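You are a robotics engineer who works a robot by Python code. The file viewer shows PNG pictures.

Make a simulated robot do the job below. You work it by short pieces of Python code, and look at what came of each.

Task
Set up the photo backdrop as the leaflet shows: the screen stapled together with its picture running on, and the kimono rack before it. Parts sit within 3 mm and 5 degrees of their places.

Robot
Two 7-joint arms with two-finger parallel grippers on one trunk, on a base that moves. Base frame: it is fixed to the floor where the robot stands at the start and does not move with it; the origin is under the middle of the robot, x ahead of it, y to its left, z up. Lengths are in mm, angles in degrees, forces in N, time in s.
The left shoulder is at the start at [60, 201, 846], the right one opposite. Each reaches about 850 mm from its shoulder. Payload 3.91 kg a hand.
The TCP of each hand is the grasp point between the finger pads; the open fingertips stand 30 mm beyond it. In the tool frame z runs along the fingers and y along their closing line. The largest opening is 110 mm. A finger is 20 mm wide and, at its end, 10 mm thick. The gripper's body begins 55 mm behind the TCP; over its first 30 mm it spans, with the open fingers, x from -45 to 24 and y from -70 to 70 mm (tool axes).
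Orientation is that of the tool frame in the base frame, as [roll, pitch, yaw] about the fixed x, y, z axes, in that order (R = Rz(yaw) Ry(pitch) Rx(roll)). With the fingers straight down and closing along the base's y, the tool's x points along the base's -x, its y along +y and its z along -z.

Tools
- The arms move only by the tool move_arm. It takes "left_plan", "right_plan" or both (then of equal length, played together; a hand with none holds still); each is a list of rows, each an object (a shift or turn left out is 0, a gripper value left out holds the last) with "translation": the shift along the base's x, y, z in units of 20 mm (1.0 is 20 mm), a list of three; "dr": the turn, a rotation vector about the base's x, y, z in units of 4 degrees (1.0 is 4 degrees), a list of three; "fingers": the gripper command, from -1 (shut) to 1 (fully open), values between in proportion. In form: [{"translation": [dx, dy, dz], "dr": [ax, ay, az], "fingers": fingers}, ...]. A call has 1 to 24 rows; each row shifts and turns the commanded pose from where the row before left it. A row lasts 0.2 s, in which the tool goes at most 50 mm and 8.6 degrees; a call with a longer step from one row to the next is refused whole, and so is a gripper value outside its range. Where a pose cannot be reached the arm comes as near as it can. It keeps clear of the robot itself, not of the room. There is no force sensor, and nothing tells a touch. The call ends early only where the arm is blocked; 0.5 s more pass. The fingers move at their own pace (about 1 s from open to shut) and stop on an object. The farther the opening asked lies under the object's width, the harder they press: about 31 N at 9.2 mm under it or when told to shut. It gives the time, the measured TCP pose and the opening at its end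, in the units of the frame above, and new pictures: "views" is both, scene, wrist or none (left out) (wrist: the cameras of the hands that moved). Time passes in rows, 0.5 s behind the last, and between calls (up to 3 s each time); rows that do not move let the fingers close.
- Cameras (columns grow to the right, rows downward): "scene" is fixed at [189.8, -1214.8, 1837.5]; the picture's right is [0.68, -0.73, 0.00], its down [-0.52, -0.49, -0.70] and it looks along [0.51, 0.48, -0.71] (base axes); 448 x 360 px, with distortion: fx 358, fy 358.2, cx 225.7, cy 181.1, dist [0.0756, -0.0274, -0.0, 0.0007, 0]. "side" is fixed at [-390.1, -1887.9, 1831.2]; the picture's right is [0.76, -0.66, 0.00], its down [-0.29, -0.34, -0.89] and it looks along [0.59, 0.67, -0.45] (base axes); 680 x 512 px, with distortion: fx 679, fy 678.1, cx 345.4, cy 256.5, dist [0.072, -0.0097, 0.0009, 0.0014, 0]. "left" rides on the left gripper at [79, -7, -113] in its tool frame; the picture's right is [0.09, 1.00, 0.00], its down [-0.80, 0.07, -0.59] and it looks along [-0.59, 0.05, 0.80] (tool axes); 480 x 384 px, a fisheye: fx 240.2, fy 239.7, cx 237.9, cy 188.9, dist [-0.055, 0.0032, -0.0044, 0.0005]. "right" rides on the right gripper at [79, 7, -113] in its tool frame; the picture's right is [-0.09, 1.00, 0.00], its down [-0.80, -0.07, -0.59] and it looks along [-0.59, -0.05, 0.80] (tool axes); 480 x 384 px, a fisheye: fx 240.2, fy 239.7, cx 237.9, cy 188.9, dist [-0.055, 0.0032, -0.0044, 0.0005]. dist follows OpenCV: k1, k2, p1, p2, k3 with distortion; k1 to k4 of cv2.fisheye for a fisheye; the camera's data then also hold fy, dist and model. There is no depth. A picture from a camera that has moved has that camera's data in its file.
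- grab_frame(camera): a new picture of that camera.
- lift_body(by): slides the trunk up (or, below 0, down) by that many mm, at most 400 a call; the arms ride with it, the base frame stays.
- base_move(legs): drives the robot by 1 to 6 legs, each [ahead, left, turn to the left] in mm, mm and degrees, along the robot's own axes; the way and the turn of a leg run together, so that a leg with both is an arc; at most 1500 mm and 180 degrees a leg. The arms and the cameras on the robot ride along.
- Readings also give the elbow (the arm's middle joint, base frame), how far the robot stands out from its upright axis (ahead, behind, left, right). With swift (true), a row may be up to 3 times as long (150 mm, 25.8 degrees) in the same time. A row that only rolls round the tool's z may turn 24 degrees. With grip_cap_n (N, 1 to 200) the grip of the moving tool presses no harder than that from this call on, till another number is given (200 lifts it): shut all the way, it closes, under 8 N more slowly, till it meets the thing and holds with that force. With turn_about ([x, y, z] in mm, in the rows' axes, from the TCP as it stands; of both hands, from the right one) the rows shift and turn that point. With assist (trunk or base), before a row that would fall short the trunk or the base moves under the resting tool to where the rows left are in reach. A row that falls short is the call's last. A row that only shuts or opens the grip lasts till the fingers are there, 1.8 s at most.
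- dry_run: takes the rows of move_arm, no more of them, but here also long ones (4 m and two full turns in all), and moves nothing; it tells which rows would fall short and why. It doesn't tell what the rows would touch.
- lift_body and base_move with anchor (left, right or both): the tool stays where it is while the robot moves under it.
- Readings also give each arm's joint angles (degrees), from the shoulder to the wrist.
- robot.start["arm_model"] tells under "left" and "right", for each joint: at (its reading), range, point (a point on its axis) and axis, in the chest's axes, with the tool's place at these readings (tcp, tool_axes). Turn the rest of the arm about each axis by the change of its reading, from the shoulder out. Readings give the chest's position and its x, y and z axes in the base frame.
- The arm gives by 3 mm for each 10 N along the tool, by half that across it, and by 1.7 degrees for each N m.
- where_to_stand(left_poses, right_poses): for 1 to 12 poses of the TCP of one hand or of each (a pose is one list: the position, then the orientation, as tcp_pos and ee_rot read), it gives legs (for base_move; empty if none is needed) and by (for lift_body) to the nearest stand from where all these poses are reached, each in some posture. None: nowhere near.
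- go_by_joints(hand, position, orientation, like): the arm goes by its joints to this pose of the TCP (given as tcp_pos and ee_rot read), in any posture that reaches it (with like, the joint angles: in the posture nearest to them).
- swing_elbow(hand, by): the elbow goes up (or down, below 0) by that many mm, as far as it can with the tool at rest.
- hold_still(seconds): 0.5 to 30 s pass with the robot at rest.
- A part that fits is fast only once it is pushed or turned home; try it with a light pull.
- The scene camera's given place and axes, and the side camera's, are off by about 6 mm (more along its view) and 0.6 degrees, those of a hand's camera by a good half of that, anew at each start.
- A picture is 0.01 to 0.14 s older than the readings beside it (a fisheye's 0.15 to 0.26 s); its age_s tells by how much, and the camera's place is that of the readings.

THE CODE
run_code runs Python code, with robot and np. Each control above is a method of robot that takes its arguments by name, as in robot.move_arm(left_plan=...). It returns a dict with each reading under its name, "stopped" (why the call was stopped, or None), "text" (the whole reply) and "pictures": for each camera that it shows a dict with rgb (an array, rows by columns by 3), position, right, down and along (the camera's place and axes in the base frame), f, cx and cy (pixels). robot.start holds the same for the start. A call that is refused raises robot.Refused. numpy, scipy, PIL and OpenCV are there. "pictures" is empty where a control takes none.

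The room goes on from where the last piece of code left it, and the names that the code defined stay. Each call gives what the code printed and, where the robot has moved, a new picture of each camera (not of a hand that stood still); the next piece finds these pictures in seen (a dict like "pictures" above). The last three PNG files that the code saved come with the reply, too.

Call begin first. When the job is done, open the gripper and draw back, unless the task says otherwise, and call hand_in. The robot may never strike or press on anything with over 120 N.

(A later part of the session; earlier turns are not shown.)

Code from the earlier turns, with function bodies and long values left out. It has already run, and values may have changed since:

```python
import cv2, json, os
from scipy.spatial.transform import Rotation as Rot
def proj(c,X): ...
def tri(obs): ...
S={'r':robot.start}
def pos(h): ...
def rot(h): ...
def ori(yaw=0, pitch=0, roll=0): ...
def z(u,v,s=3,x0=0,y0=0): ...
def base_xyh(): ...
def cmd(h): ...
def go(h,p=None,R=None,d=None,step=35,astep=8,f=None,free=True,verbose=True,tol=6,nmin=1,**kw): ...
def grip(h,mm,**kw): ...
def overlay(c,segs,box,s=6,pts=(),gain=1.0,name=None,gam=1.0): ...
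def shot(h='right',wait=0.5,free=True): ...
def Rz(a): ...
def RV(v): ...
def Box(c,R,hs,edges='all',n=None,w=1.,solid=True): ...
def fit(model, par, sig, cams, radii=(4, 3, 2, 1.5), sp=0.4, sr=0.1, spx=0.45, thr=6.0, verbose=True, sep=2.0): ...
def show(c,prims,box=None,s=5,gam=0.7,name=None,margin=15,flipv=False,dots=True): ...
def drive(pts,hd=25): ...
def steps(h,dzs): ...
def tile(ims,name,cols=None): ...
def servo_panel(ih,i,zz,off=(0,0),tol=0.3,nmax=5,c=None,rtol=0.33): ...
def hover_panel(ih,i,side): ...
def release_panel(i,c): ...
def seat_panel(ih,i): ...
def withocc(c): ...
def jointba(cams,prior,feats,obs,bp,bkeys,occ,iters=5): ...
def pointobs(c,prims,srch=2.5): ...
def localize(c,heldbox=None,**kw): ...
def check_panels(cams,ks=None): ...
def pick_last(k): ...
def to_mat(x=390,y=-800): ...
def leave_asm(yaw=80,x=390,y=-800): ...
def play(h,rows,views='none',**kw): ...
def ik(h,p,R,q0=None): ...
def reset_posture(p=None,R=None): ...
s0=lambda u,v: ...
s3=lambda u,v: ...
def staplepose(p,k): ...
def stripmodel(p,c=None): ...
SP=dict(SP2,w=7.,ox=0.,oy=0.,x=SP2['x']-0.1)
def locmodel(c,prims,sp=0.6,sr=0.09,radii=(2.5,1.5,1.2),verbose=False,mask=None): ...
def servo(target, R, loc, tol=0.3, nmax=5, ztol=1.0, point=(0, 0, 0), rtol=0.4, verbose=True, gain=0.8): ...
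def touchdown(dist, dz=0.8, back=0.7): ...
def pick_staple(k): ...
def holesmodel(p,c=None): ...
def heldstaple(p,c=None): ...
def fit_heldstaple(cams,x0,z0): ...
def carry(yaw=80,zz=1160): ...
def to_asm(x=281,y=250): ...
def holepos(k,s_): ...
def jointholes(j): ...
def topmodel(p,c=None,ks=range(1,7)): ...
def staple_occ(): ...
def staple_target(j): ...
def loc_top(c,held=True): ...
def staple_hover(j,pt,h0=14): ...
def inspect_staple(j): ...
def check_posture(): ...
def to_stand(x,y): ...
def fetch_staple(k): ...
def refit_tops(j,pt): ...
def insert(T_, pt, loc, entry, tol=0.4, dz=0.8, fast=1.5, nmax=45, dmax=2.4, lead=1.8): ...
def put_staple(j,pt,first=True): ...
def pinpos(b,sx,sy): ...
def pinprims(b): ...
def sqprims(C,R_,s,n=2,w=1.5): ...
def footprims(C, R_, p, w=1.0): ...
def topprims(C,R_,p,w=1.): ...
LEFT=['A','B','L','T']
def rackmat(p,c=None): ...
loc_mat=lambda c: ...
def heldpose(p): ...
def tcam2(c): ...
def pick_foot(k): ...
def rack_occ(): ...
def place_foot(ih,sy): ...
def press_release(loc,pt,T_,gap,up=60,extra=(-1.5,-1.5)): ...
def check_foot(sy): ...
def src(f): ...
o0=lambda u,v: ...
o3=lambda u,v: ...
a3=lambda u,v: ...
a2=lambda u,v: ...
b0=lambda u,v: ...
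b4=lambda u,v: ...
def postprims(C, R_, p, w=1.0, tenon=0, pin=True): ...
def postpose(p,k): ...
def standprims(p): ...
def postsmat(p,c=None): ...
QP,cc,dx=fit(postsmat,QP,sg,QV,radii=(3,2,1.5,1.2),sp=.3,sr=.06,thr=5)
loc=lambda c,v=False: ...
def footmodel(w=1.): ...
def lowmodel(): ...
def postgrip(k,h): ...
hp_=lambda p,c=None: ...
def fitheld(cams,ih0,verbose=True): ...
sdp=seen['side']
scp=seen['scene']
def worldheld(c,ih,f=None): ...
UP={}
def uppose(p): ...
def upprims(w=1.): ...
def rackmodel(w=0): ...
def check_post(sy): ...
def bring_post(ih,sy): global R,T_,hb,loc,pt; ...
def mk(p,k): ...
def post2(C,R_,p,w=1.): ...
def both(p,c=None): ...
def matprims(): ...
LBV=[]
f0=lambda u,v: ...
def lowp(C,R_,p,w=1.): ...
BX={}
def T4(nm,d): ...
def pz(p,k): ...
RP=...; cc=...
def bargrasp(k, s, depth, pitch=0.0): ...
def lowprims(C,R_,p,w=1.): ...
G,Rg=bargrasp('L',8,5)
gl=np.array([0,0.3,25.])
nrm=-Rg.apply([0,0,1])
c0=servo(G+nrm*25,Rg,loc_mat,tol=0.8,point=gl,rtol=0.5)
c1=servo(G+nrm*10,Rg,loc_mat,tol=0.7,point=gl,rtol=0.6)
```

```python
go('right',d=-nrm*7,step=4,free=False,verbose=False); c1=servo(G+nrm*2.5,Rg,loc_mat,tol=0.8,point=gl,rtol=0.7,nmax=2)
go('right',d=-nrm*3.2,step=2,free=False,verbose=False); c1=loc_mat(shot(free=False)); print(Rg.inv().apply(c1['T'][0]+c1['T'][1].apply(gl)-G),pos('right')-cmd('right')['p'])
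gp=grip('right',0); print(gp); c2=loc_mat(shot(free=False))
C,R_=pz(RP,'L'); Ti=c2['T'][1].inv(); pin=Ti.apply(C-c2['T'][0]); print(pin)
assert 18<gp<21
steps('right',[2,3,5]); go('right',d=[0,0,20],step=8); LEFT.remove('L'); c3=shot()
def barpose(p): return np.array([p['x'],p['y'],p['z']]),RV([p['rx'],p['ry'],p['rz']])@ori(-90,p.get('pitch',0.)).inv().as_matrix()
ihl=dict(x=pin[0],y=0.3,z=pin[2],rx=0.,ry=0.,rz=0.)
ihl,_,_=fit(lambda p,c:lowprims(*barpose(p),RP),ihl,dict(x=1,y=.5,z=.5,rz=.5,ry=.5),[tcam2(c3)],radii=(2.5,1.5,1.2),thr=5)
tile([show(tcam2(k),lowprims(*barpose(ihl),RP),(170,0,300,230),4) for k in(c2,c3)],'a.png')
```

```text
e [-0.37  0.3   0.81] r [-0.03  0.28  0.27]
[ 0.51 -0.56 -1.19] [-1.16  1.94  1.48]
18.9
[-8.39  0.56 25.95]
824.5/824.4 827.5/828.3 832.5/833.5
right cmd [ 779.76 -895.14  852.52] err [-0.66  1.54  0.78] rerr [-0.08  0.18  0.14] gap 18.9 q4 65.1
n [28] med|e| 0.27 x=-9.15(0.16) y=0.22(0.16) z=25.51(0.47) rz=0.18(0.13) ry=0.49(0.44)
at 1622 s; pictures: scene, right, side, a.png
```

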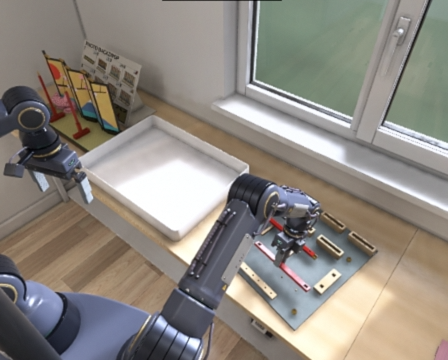

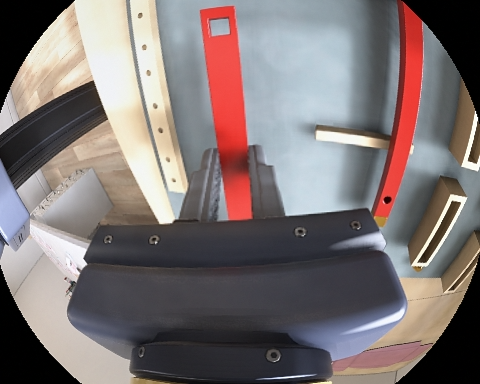

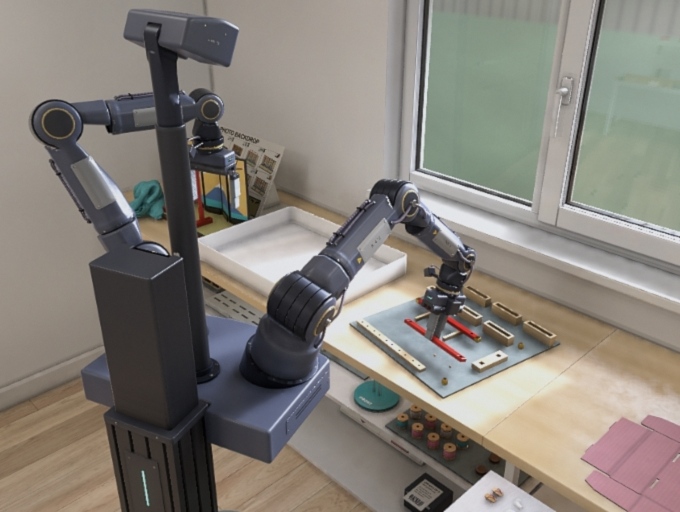

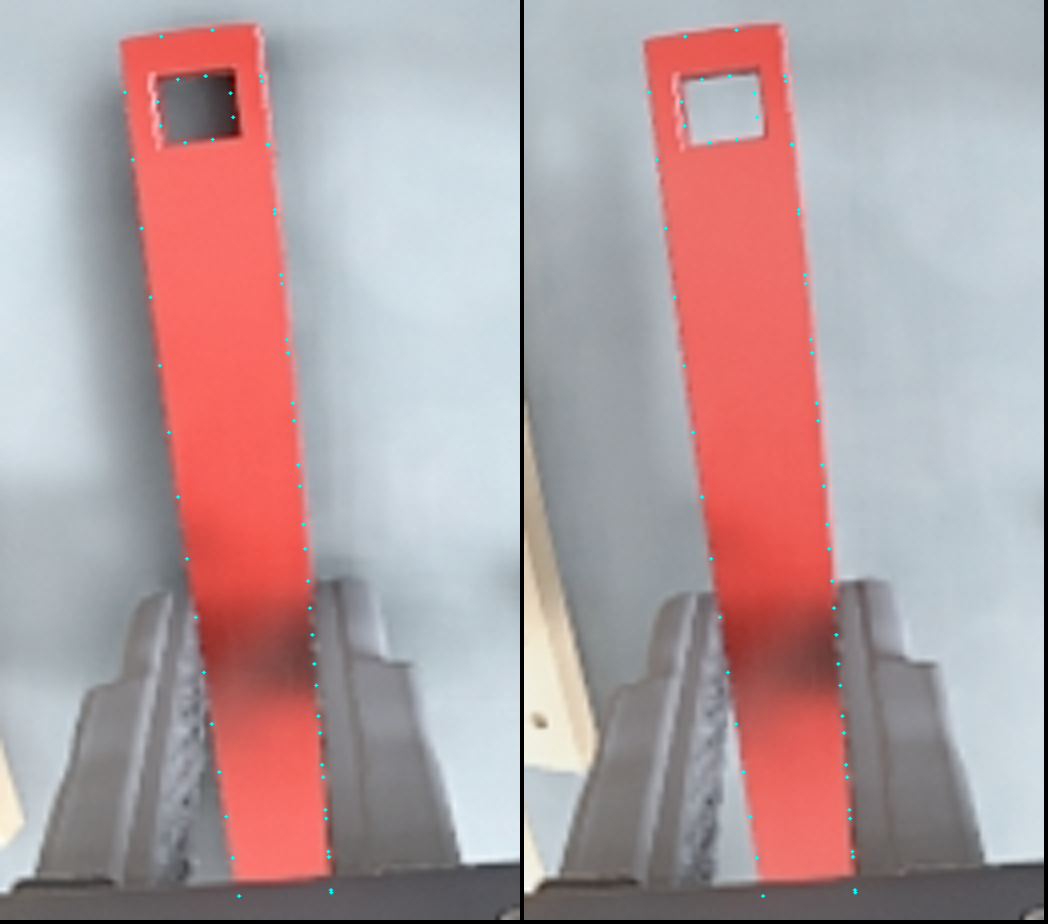

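```python
RP.update(lw=18.9,ls=10.8)
Cn=np.array([789,-847,797.]); Cb,Rb=barpose(ihl); Rn=Rot.from_matrix(Rz(-6.4)@Rb.T); Tn=Cn-Rn.apply(Cb); print(Tn)
go('right',Tn+[0,0,40],Rn,step=15,astep=5); go('right',Tn+[0,0,5],step=10)
zc=touchdown(10)
go('right',d=[0,0,zc-cmd('right')['p'][2]-0.3],free=False,verbose=False); Cw=pos('right')+rot('right').apply(Cb); print(Cw)
grip('right',34); go('right',d=[0,0,45],step=12,tol=9)
RP.update(Lx=Cw[0],Ly=Cw[1],Lz=797.,La=-6.4,Lr=0.); vs=[]
grip('right',80)
for p,a in(([790,-830,880],(-96,-10)),([800,-930,885],(-96,0)),([800,-900,890],(-6.4,5)),([805,-790,890],(-6.4,5))):
    go('right',p,ori(*a),verbose=False,tol=9); vs.append(loc_mat(shot()))
LEFT.append('L')
RP,cc,_=fit(lambda p,c:rackmat(p)+stripmodel(SP)+standprims(QP),RP,dict(Lx=2,Ly=2,Lz=1.,La=.5,Lr=.5,ll=.5,ld=.5,ls=.5,lh=.5),vs,radii=(3,2,1.5,1.2),sp=.5,sr=.08,thr=5)
tile([show(k,matprims(),(60,0,420,200),2.2) for k in cc],'a.png',2)
```

```text
[ 789.8  -837.66  822.43]
right cmd [ 789.8  -837.66  862.43] err [-1.7   1.66  1.67] rerr [-0.13 -0.19 -0.08] gap 18.9 q4 79.2
right cmd [ 789.8  -837.66  827.43] err [-0.7  -0.74  0.47] rerr [-0.   -0.08 -0.07] gap 18.9 q4 77.4
touch cmd [827.5 826.7 825.9 825.1 824.3 823.5 822.7 821.9 821.1 820.3 819.5 818.7] read [827.9 826.3 825.  825.  824.6 823.3 822.1 822.  821.2 821.2 821.1 821.1]
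[ 788.74 -846.2   795.76]
right cmd [ 789.71 -837.75  865.8 ] err [-0.91 -0.75  1.2 ] rerr [ 0.31  0.   -0.06] gap 33.8 q4 79.1
n [153, 152, 202, 198] med|e| 0.17 Lx=788.22(0.07) Ly=-845.81(0.13) Lz=797.48(0.22) La=-6.28(0.04) Lr=-0.80(0.39) ll=225.33(0.30) ld=99.97(0.14) ls=11.26(0.16) lh=10.36(0.28)
at 1641 s; pictures: scene, right, side, a.png
```

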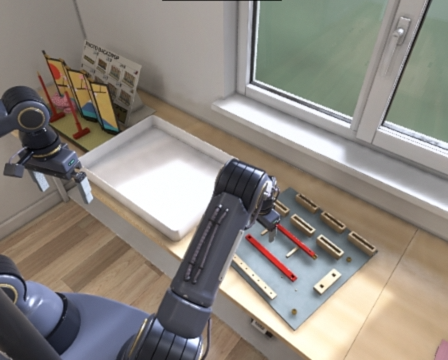

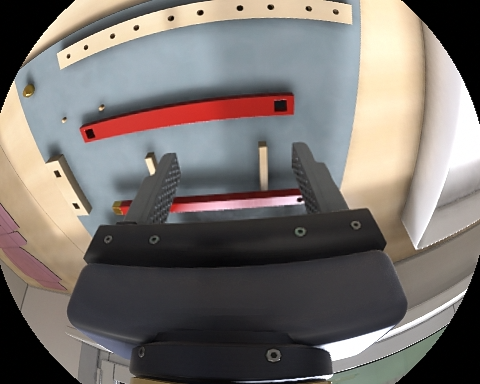

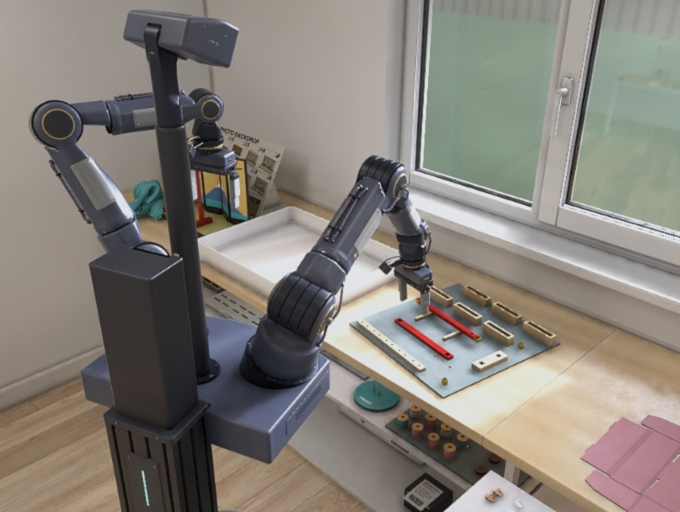

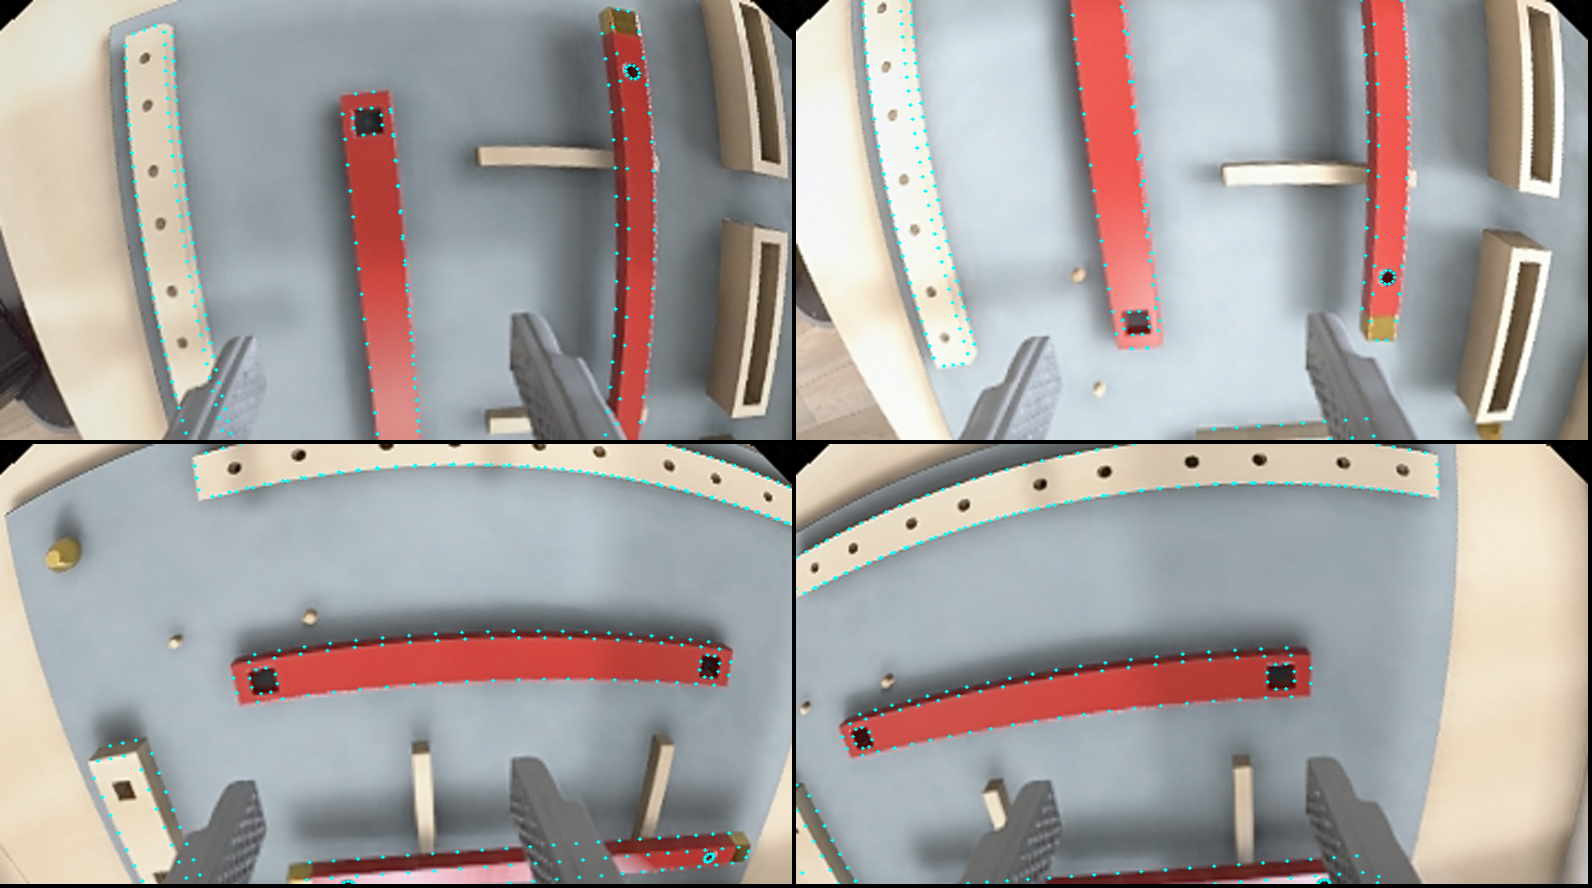

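```python
RP.update(Lr=0.,Lz=797.3,lh=10.2)
G,Rg=bargrasp('L',11,0,-15); gl=np.array([0,0.3,22.9]); grip('right',28,grip_cap_n=200)
go('right',G-Rg.apply(gl)+[0,0,80],Rg,tol=9); check_posture(); go('right',G-Rg.apply(gl)+[0,0,28],Rg,step=20,tol=9)
c0=servo(G+[0,0,22],Rg,loc_mat,tol=0.8,point=gl,rtol=0.35)
go('right',d=[0,0,-16],step=5,free=False,verbose=False); c1=servo(G+[0,0,5],Rg,loc_mat,tol=0.6,point=gl,rtol=0.6)
go('right',d=[0,0,-c1['e'][2]-4.8],step=2,free=False,verbose=False); c1=loc_mat(shot(free=False)); print(c1['T'][0]+c1['T'][1].apply(gl)-G,pos('right')-cmd('right')['p'])
gp=grip('right',0); print(gp); c2=loc_mat(shot(free=False))
C,R_=pz(RP,'L'); Ti=c2['T'][1].inv(); pin=Ti.apply(C-c2['T'][0]); rin=(Ti*Rot.from_matrix(R_)*ori(-90,-15)).as_rotvec(degrees=True); print(pin,rin)
assert 18<gp<21
steps('right',[2,3,5]); go('right',d=[0,0,30],step=8); LEFT.remove('L'); c3=shot(); go('right',d=[-20,10,60],step=20); c4=shot()
ihl0=dict(x=pin[0],y=0.3,z=pin[2],rx=0.,ry=rin[1],rz=0.,pitch=-15.)
def fitbar(cams,ih,sig=dict(x=.7,y=.5,z=.3,rz=.5,ry=.3),f=lowprims,verbose=True): return fit(lambda p,c:f(*barpose(p),RP),ih,sig,[tcam2(k) for k in cams],radii=(2.5,1.5,1.2),thr=5,verbose=verbose)[0]
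fitbar([c1],ihl0); fitbar([c2],ihl0); ihl=fitbar([c3,c4],ihl0)
tile([show(tcam2(k),lowprims(*barpose(ihl),RP),(170,0,300,230),4) for k in(c2,c3,c4)],'a.png'); print(S['r']['right_joint angles'])
```

```text
right cmd [ 788.48 -840.73  899.42] err [-0.48 -0.77  0.38] rerr [ 0.2  -0.02 -0.02] gap 27.9 q4 84.3
right cmd [ 788.48 -840.73  847.42] err [-1.18 -0.57 -0.72] rerr [ 0.   -0.   -0.12] gap 27.9 q4 82.6
  e [-1.18 -0.18  7.37] r [ 0.17 -0.03 -0.  ]
  e [0.03 0.17 1.21] r [ 0.15  0.01 -0.  ]
  e [-0.4  -0.27  0.66] r [ 0.15  0.04 -0.01]
  e [ 0.34 -0.4   0.72] r [ 0.18  0.06 -0.03]
[-0.75 -0.3   1.36] [-0.95 -0.3   0.66]
19.1
[-10.68   0.13  21.46] [-0.03 -0.19  0.01]
820.9/820.5 823.9/823.5 828.9/829.4
right cmd [ 789.25 -840.8   858.94] err [-0.85 -0.5   1.26] rerr [ 0.21  0.07 -0.08] gap 19.0 q4 82.9
right cmd [ 769.18 -830.87  919.08] err [ 1.72  0.67 -0.58] rerr [ 0.06  0.07 -0.06] gap 19.0 q4 88.8
n [32] med|e| 0.26 x=-10.67(0.21) y=0.74(0.13) z=21.38(0.29) rz=0.22(0.11) ry=-0.09(0.28)
n [27] med|e| 0.22 x=-10.67(0.21) y=-0.11(0.16) z=21.38(0.29) rz=0.17(0.14) ry=-0.11(0.28)
n [26, 26] med|e| 0.26 x=-10.78(0.19) y=-0.20(0.13) z=21.27(0.29) rz=0.31(0.10) ry=0.01(0.27)
[-0.6, 46.7, -24.6, 88.9, 20.8, 39.6, 88.4]
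at 1658 s; pictures: scene, right, side, a.png
```

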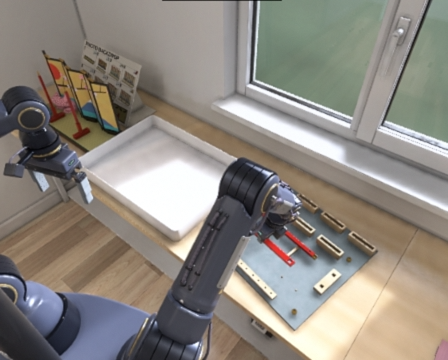

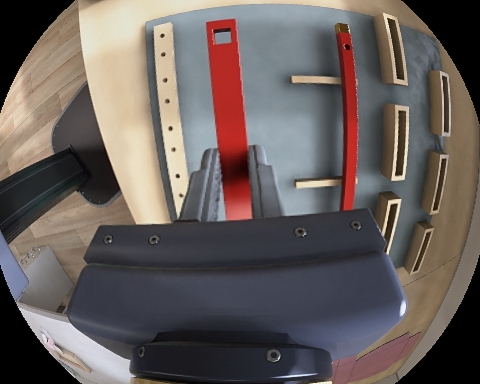

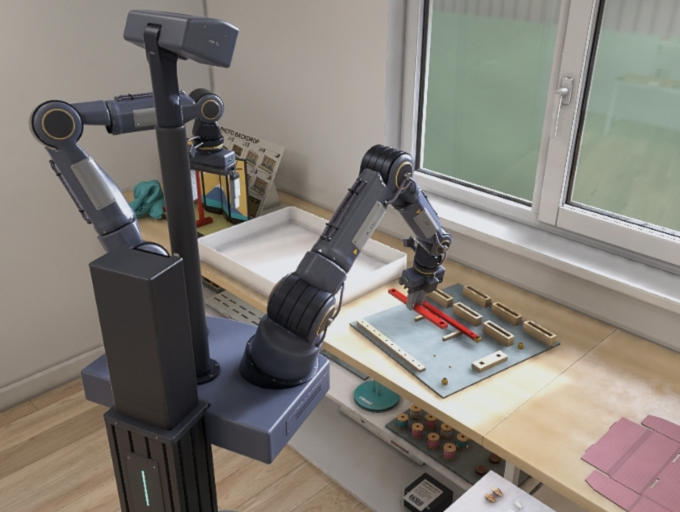

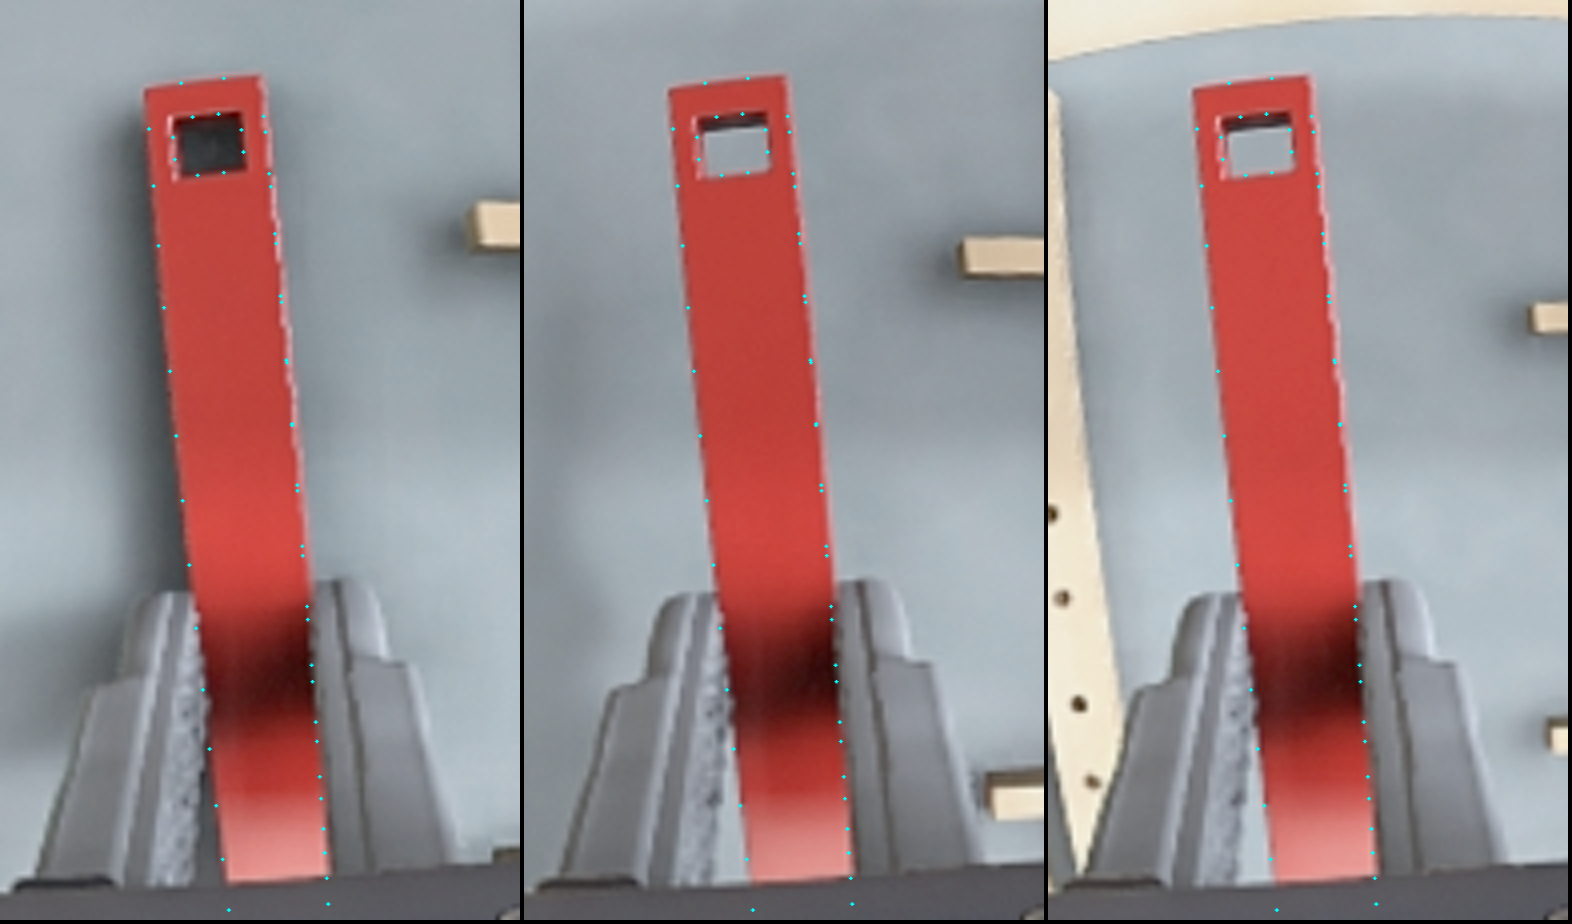

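```python
ihl.update(y=0.0,rz=0.24,ry=-0.1)
def ytops(h):
    out={}
    for s_ in(1,-1):
        C,R_=uppose(UP[s_]); out[s_]=C+R_@[0,0,h]
    return out
def barframe(h):
    t=ytops(h); d=t[1]-t[-1]; return (t[1]+t[-1])/2,np.degrees(np.arctan2(-d[0],d[1]))
Cb,Rb=barpose(ihl); M,ya=barframe(210); Rins=Rot.from_matrix(Rz(ya)@Rb.T); print(M,ya)
b=base_xyh(); go('right',[760,-860,1050],verbose=False,tol=9); go('right',[b[0]+560,b[1]-170,1130],Rins,verbose=False,tol=9); print(S['r']['right_joint angles']); check_posture()
drive([(min(b[0],170),-500),(100,290)]); check_posture()
for zz in(1080,960,872): print(ik('right',np.r_[M[:2],zz]-Rins.apply(Cb),Rins))
print(S['r']['text'])
for p,a in(([560,400,1060],(-15,50)),([560,400,1080],(-15,45)),([540,420,1100],(-25,40))):
    print(p,a,ik('left',np.array(p,float),ori(*a),q0=S['r']['left_joint angles']))
```

```text
[ 706.56  304.32 1023.8 ] 3.4871393665712827
[-3.6, 17.1, -33.4, 86.7, 7.1, 71.5, 79.7]
base [106.7 271.6  24.1] chest [108.6, 272.0, 1132.6]
(array([  1.59,  33.86,   3.  ,  75.29,  -8.34,  65.9 , 113.35]), np.float64(1.3745175119325765e-25))
(array([  6.51,  43.05,   3.  ,  82.5 ,  -9.91,  49.17, 111.17]), np.float64(2.4647212940893966e-26))
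(array([ 10.03,  52.67,   3.  ,  82.72, -11.8 ,  39.15, 109.92]), np.float64(4.4763036760589185e-26))
time: 1667.1
left_tcp_pos: [301.4, 525.7, 1239.2]
left_ee_rot: [179.9, -0.1, -156.1]
left_finger_gap: 109.7
left_joint angles: [-26.0, -6.8, 7.9, 107.8, -15.6, 90.5, 35.0]
left_elbow: [-4.3, 586.1, 1441.2]
right_tcp_pos: [669.6, 104.3, 1130.5]
right_ee_rot: [179.9, -15.0, 93.6]
right_finger_gap: 19.0
right_joint angles: [-3.7, 17.2, -33.4, 86.6, 7.0, 71.6, 79.9]
right_elbow: [377.7, 58.5, 1435.9]
trunk travel left (down, up): [-577.0, 13.0]
robot x, y, heading: [106.7, 271.6, 24.1]
stands out: [500.0, 287.0, 407.0, 491.0]
chest position: [108.6, 272.0, 1132.6]
chest axes: [[0.9129, 0.4081, -0.0011], [-0.4081, 0.9129, 0.0006], [0.0013, -0.0001, 1.0]]
[560, 400, 1060] (-15, 50) (array([-29.97,  35.36,   3.  , 117.95,  33.87, -15.09, -50.17]), np.float64(3.639486811996704e-26))
[560, 400, 1080] (-15, 45) (array([ -31.73,   32.41,    3.  ,  114.  ,   86.67,  -10.75, -101.44]), np.float64(5.860904609469608e-26))
[540, 420, 1100] (-25, 40) (array([-27.39,  26.5 ,   3.  , 112.37, -15.26,  14.08, -10.01]), np.float64(1.3749550954466328e-26))
at 1667 s; pictures: scene, right, left, side
```

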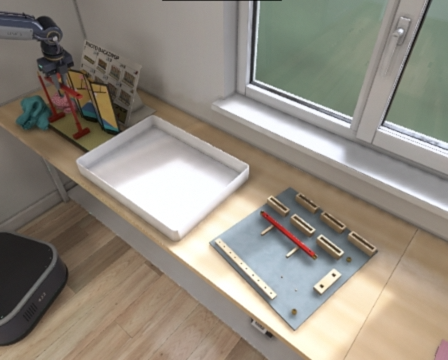

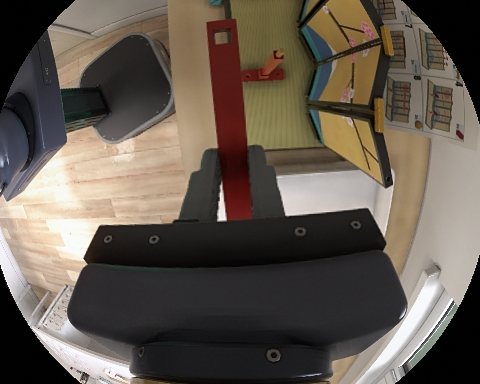

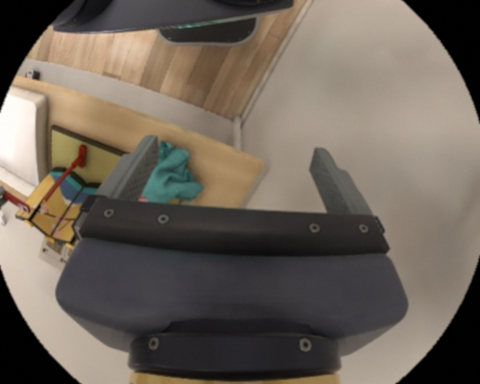

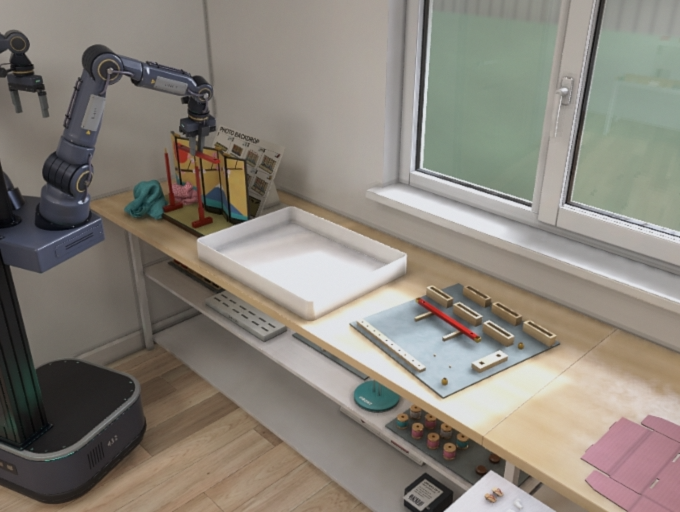

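```python
hb=(Cb+Rb@[0,0,-5],Rb,[10,114,5.5])
def occl(c,C,R_,hs,grow=2):
    t=np.linspace(-1,1,9); m=np.zeros((384,480),np.uint8); ax=int(np.argmax(hs))
    for i in range(8):
        pts=[]
        for s0 in t[i:i+2]:
            for a in(-1,1):
                for b_ in(-1,1):
                    l=[a,b_]; l.insert(ax,s0); pts.append(C+R_@(np.array(hs)*l))
        cv2.fillConvexPoly(m,cv2.convexHull(np.round(proj(c,pts)).astype(np.int32)),1)
    return 1-cv2.dilate(m,np.ones((2*grow+1,2*grow+1)))
loc=lambda c,v=False:localize(c,hb,verbose=v,model=rackmodel(0.7))
def barw(c,ih):
    C,R_=barpose(ih); return c['T'][0]+c['T'][1].apply(C),c['T'][1].as_matrix()@R_
def holeerr(c,ih,h=210,ld=None,th=None):
    C,R_=barw(c,ih); t=ytops(h); ld=ld or RP['ld']; th=th or RP['lh']
    return {s_:C+R_@[0,s_*ld,-th]-t[s_] for s_ in(1,-1)}
go('right',M+[-38,0,70]-Rins.apply(Cb),Rins,tol=9); check_posture(); go('right',M+[-38,0,45]-Rins.apply(Cb),Rins,tol=9); c0=loc(shot(),True)
go('right',M+[0,0,48]-Rins.apply(Cb),step=15)
c=servo(M+[0,0,42],Rins,loc,tol=0.7,point=Cb,rtol=0.2); c1=loc(shot(free=False),True); print('sd',np.sqrt(np.diag(c1['cov'])),holeerr(c1,ihl))
tile([show(k,rackmodel(1)+lowprims(*barw(k,ihl),RP),(130,0,370,230),3.3) for k in(c0,c1)],'a.png'); print(S['r']['right_joint angles'])
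tile([show(c0,upprims(),(240,0,310,70),8),show(c1,upprims(),(190,0,260,70),8)],'b.png')
```

```text
right cmd [ 668.22  309.17 1117.14] err [-1.62  0.53 -0.84] rerr [-0.1  -0.04 -0.14] gap 19.0 q4 84.3
right cmd [ 668.22  309.17 1092.14] err [-0.82 -0.77 -0.44] rerr [-0.1   0.06 -0.12] gap 19.0 q4 86.3
  edges 88 pts 80 med 0.08 corr [-0.08  0.69 -0.62 -0.05 -0.08 -0.  ]
right cmd [ 706.22  309.17 1095.14] err [ 2.38  0.53 -0.24] rerr [-0.05  0.03 -0.04] gap 19.0 q4 76.0
  e [1.96 0.94 5.73] r [-0.08 -0.02 -0.11]
  e [ 0.59 -0.79  1.27] r [-0.15  0.06 -0.13]
  e [ 0.32 -0.23  1.59] r [-0.15  0.11 -0.14]
  e [-0.83  0.59 -0.64] r [-0.12  0.   -0.12]
  e [-0.38  0.32  0.7 ] r [-0.11  0.04 -0.12]
  edges 32 pts 122 med 0.07 corr [-0.61  0.13 -0.74 -0.06  0.04  0.01]
sd [0.3  0.31 0.31 0.05 0.07 0.04] {1: array([-0.16, -0.24, 31.78]), -1: array([-0.65,  0.81, 33.06])}
[-15.9, 36.2, -25.7, 77.2, 10.5, 63.9, 100.8]
at 1676 s; pictures: scene, right, side, a.png, b.png
```

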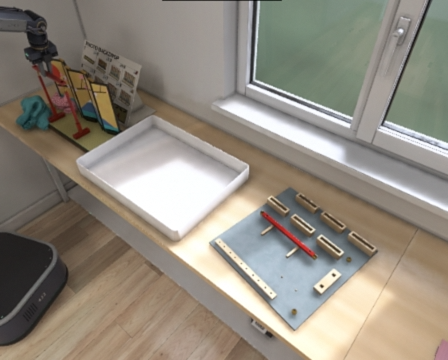

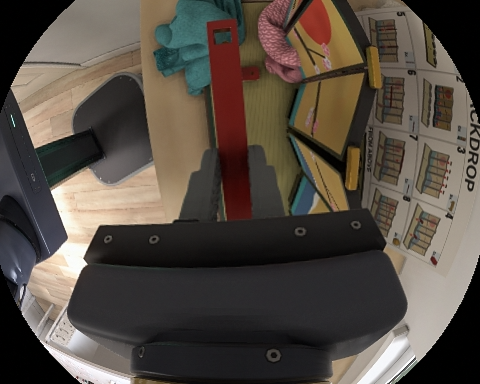

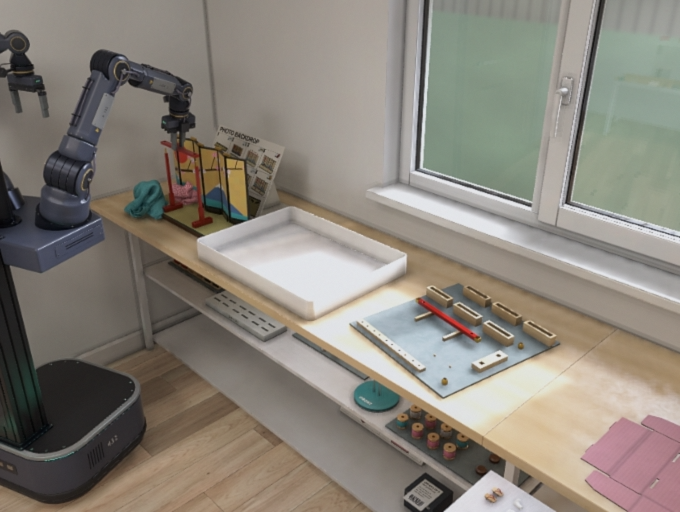

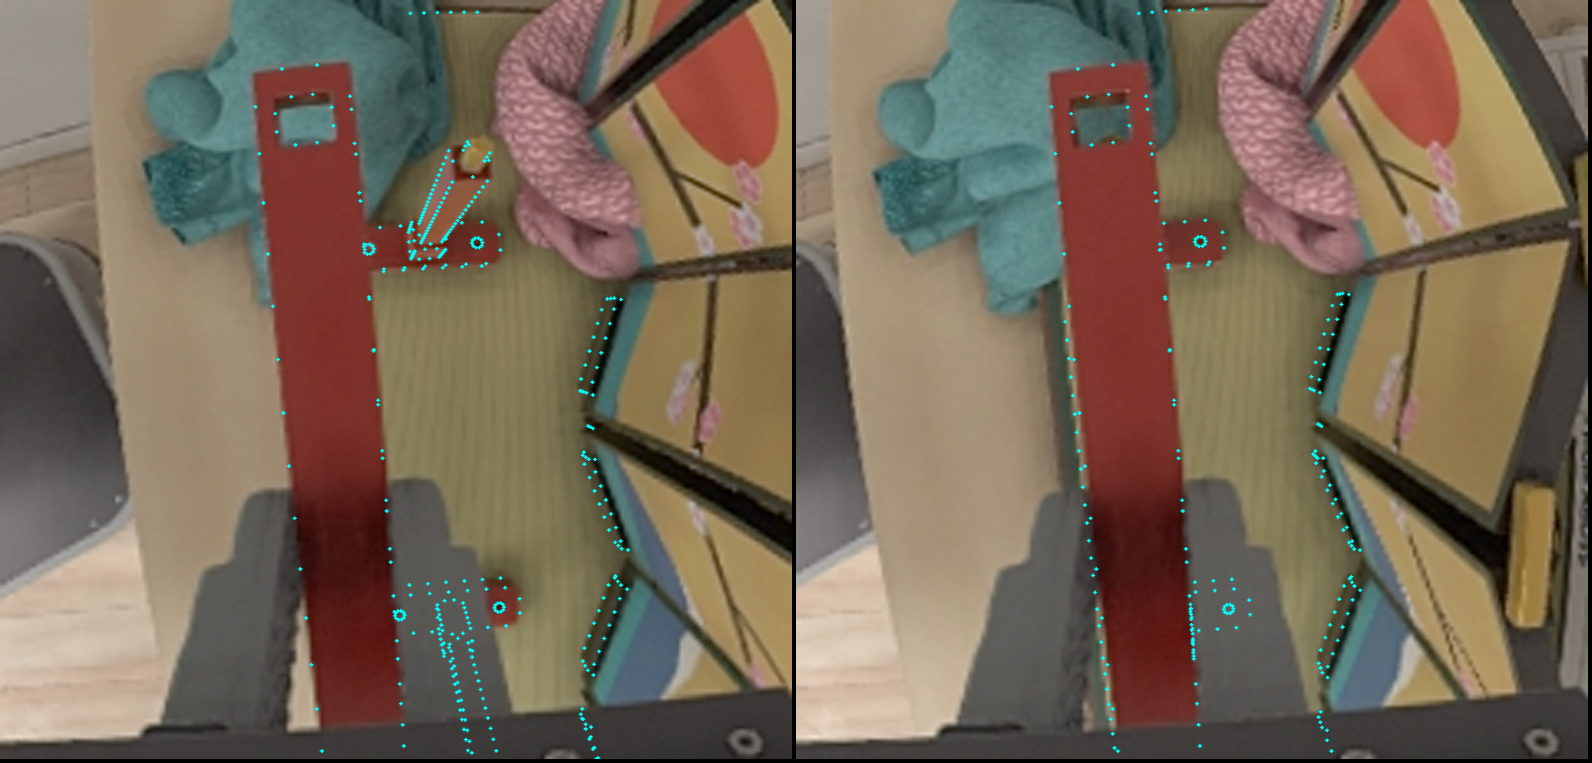

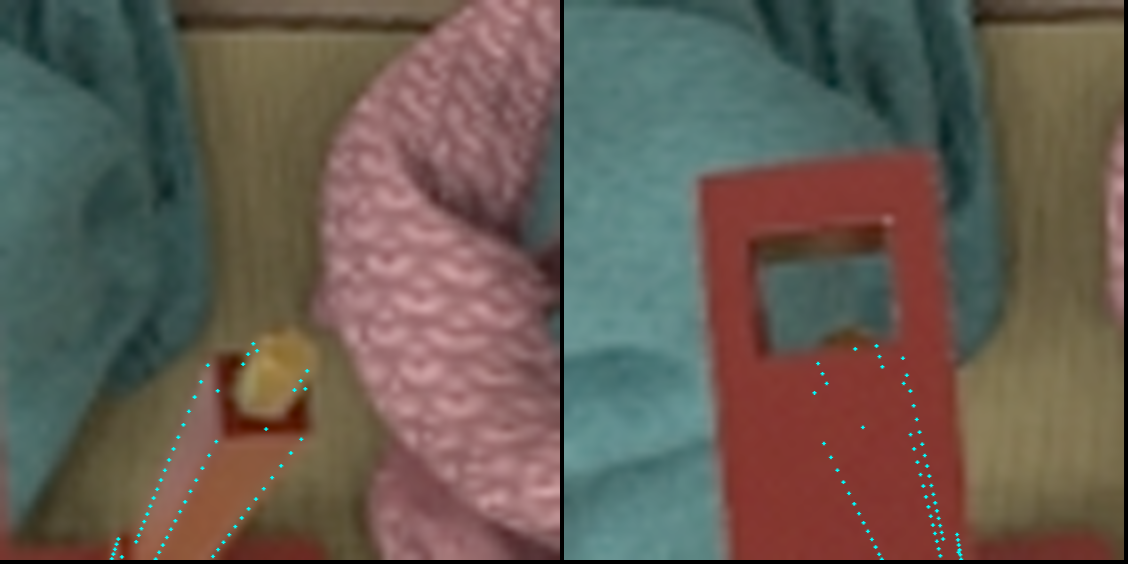

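```python
def tilt(raw,ih,f=lowprims):
    p=fit(lambda p,c:f(*barpose(p),RP),ih,dict(y=.5,rz=.5,ry=2.),[tcam2(raw)],radii=(2.5,1.5,1.2),thr=5,verbose=False)[0]; return p['y']-ih['y'],p['rz']-ih['rz'],p['ry']-ih['ry']
def barstate(ih,f=lowprims,**kw):
    raw=shot(free=False); c=loc(raw); he=holeerr(c,ih,**kw); t=tilt(raw,ih,f); dfl=c['T'][0][2]-cmd('right')['p'][2]
    print('L %5.1f %5.1f %5.1f  R %5.1f %5.1f %5.1f  dfl %4.1f  inhand y %.2f rz %.2f ry %.2f'%(*he[1],*he[-1],dfl,*t)); return c,(he[1]+he[-1])/2,dfl,t,he
c,e,dfl,t,he=barstate(ihl)
for tgt in(24,18,12,6,3.5):
    go('right',d=[-0.7*e[0],-0.7*e[1],tgt-e[2]],step=4,free=False,verbose=False); c,e,dfl,t,he=barstate(ihl)
    if abs(t[2])>0.8 or dfl>2: break
tile([show(c,upprims(),(190,0,260,70),8,dots=d) for d in(True,False)],'b.png')
```

```text
L  -0.2  -0.2  31.8  R  -0.7   0.8  33.1  dfl  1.1  inhand y 0.07 rz 0.05 ry 0.21
L   0.5  -0.8  23.1  R   0.1   0.2  24.4  dfl  0.8  inhand y -0.11 rz 0.13 ry 0.36
L  -0.1  -0.6  17.0  R  -0.6   0.5  18.3  dfl  0.5  inhand y -0.09 rz 0.10 ry 0.28
L  -0.3  -0.3  11.7  R  -0.7   0.7  13.1  dfl  0.9  inhand y -0.09 rz 0.11 ry 0.27
L   0.7  -1.1   5.9  R   0.1  -0.0   7.2  dfl  1.5  inhand y -0.01 rz 0.07 ry 0.26
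L   0.6  -1.0   2.3  R   0.2   0.0   3.5  dfl  0.8  inhand y -0.03 rz 0.12 ry 0.36
at 1683 s; pictures: scene, right, side, b.png
```

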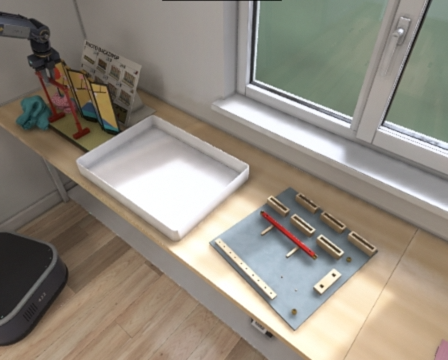

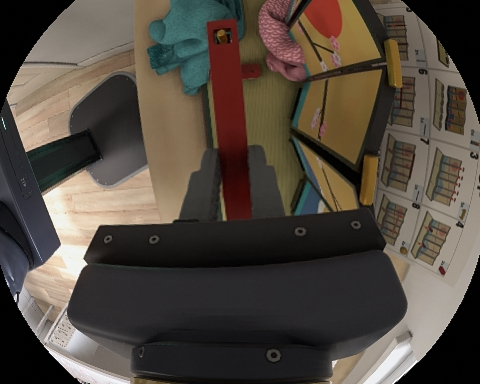

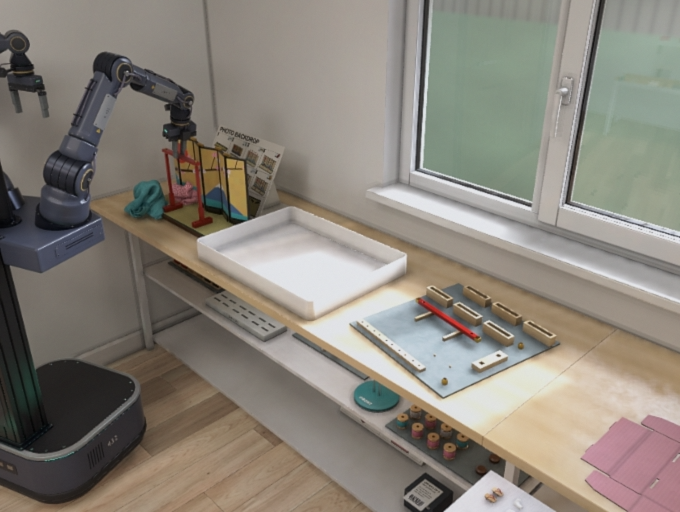

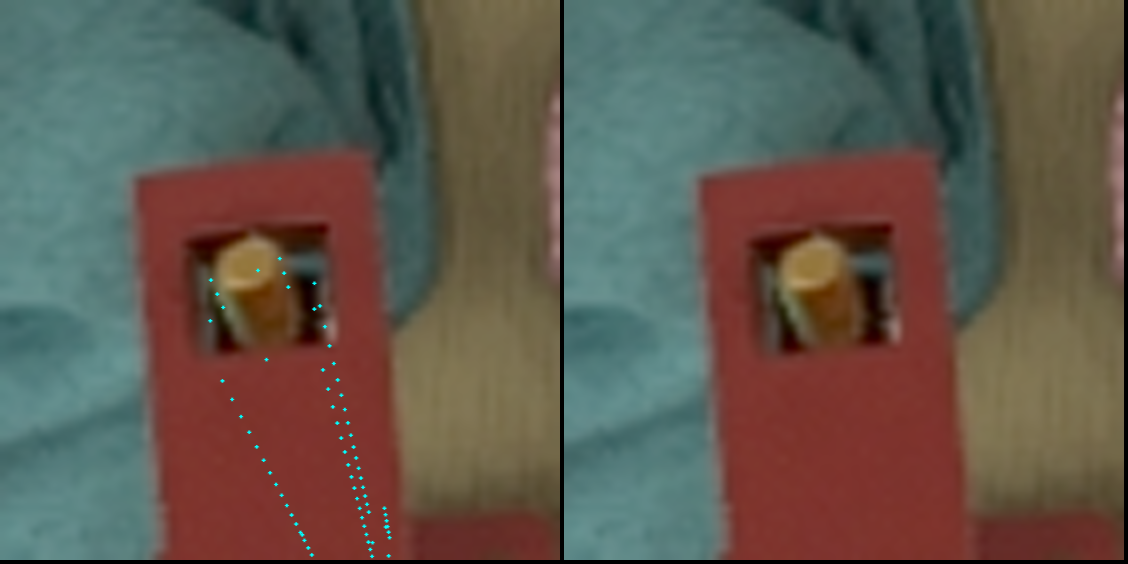

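```python
for k in range(22):
    lat=np.abs(e[:2]).max(); dz=0 if (lat>0.45 and e[2]>-0.5) else (-1.2 if e[2]>-4 else -2.5)
    g_=0.7 if e[2]>-0.5 else 0.4
    go('right',d=[-g_*e[0],-g_*e[1],dz],step=4,free=False,verbose=False); c,e,dfl,t,he=barstate(ihl)
    if abs(t[2]-0.3)>0.7 or dfl>2.9 or e[2]<-14: break
tile([show(c,upprims(),(190,0,260,70),8,dots=d) for d in(True,False)],'b.png')
```

```text
L   0.2  -0.4   2.5  R  -0.2   0.6   3.7  dfl  1.1  inhand y -0.02 rz 0.06 ry 0.26
L   0.5  -0.7   1.1  R   0.0   0.4   2.4  dfl  0.9  inhand y -0.01 rz 0.06 ry 0.34
L   0.1  -0.3  -0.6  R  -0.3   0.8   0.6  dfl  0.4  inhand y 0.00 rz 0.01 ry 0.29
L   0.3  -0.4  -1.7  R  -0.2   0.6  -0.4  dfl  0.6  inhand y -0.03 rz 0.07 ry 0.18
L   0.1  -0.3  -3.5  R  -0.4   0.7  -2.3  dfl -0.1  inhand y -0.04 rz -0.03 ry 0.09
L  -0.3  -1.2  -4.1  R  -0.8  -0.2  -2.9  dfl  0.5  inhand y -0.01 rz 0.08 ry 0.44
L  -0.1  -0.2  -4.9  R  -0.5   0.9  -3.7  dfl  0.9  inhand y -0.01 rz -0.01 ry 0.09
L   0.4  -0.6  -7.6  R   0.0   0.5  -6.4  dfl  0.7  inhand y -0.14 rz 0.23 ry 0.36
L  -0.2   0.2  -9.9  R  -0.7   1.3  -8.5  dfl  0.9  inhand y -0.12 rz 0.14 ry 0.20
L   0.8  -0.7 -12.6  R   0.3   0.3 -11.2  dfl  0.7  inhand y -0.06 rz 0.14 ry 0.33
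L   0.7  -0.4 -14.9  R   0.1   0.6 -13.5  dfl  1.0  inhand y -0.00 rz 0.13 ry 0.07
at 1694 s; pictures: scene, right, side, b.png
```

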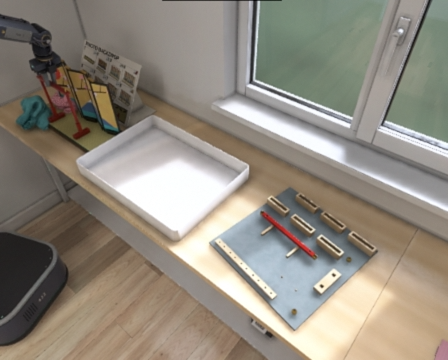

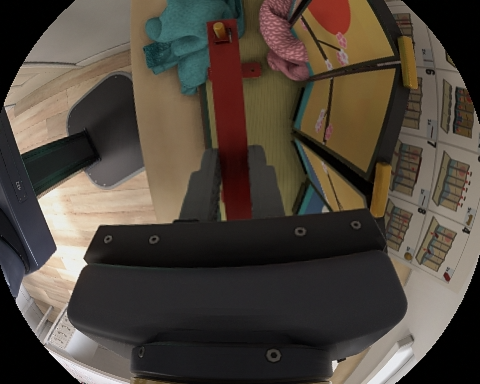

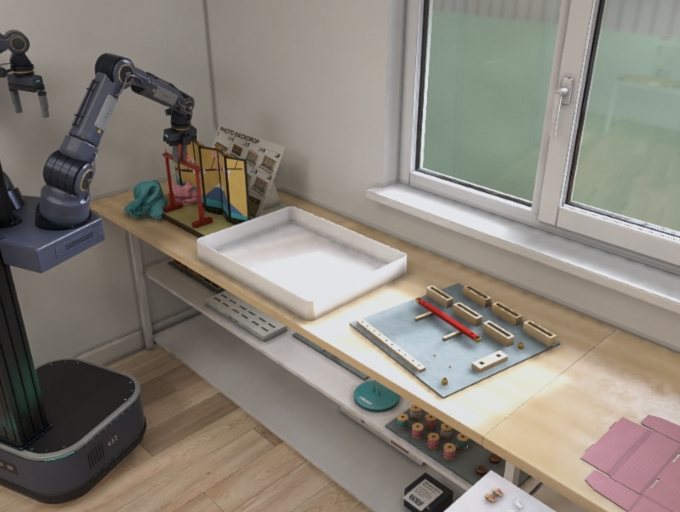

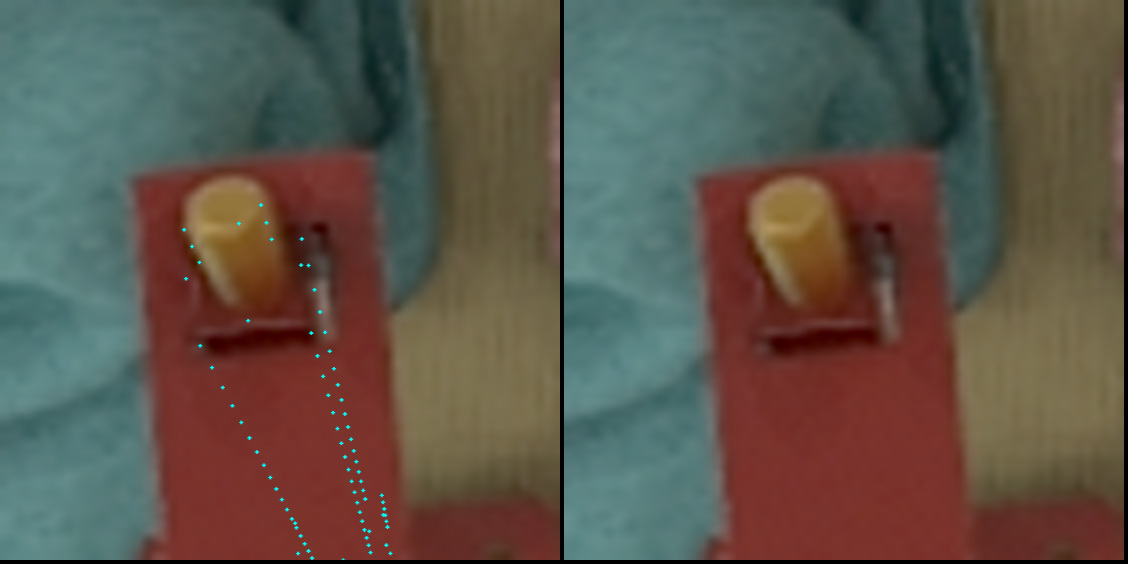

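```python
def slide(hend,dz=8):
    global c,e,dfl,t,he,hcur
    while hcur>hend+1.0:
        d=min(dz,hcur-hend)
        go('right',d=[-0.6*e[0],-0.6*e[1],-d],step=4,free=False,verbose=False); h_=hcur-d
        c,e,dfl,t,he=barstate(ihl,h=h_); hcur=h_+e[2]
        if dfl>3.2 or np.abs(e[:2]).max()>3: print('STOP'); break
    print('h',hcur,S['r']['right_joint angles'])
hcur=210+e[2]; slide(125)
tile([show(c,rackmodel(1)+lowprims(*barw(c,ihl),RP),(100,0,420,230),3)],'a.png')
sdp=dict(sdp,rgb=robot.grab_frame(camera='side')['pictures']['side']['rgb']); scp=dict(scp,rgb=robot.grab_frame(camera='scene')['pictures']['scene']['rgb'])
tile([overlay(sdp,[],(140,90,260,240),6,gam=.6),overlay(scp,[],(0,20,130,170),6,gam=.6)],'b.png')
```

```text
L  -0.6  -0.6  -0.9  R  -1.2   0.4   0.5  dfl  0.8  inhand y 0.16 rz 0.29 ry 1.50
L  -0.1  -1.0  -0.7  R  -0.7   0.0   0.7  dfl  0.8  inhand y -0.01 rz 0.17 ry -0.28
L   0.7   0.0  -1.0  R   0.1   1.0   0.3  dfl  0.4  inhand y 0.05 rz 0.29 ry 1.79
L   0.7  -0.0  -0.8  R   0.3   1.0   0.4  dfl  0.2  inhand y 0.06 rz 0.26 ry 1.54
L  -0.3  -0.5  -1.1  R  -0.9   0.5   0.2  dfl -0.2  inhand y -0.01 rz 0.18 ry 0.01
L   0.4  -1.2  -0.0  R  -0.3  -0.2   1.3  dfl  0.5  inhand y 0.26 rz 0.33 ry 3.03
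L  -0.0  -0.7  -0.5  R  -0.6   0.3   1.0  dfl  0.7  inhand y 0.25 rz 0.30 ry 3.04
L   0.9  -1.0  -0.5  R   0.2  -0.1   0.7  dfl  0.8  inhand y 0.13 rz 0.41 ry 3.12
L   0.3  -0.3  -0.0  R  -0.5   0.7   1.2  dfl  1.4  inhand y 0.03 rz 0.43 ry 2.30
h 125.59042654790898 [-9.5, 45.7, -22.8, 83.4, 14.5, 48.1, 94.3]
at 1707 s; pictures: scene, right, side, a.png, b.png
```

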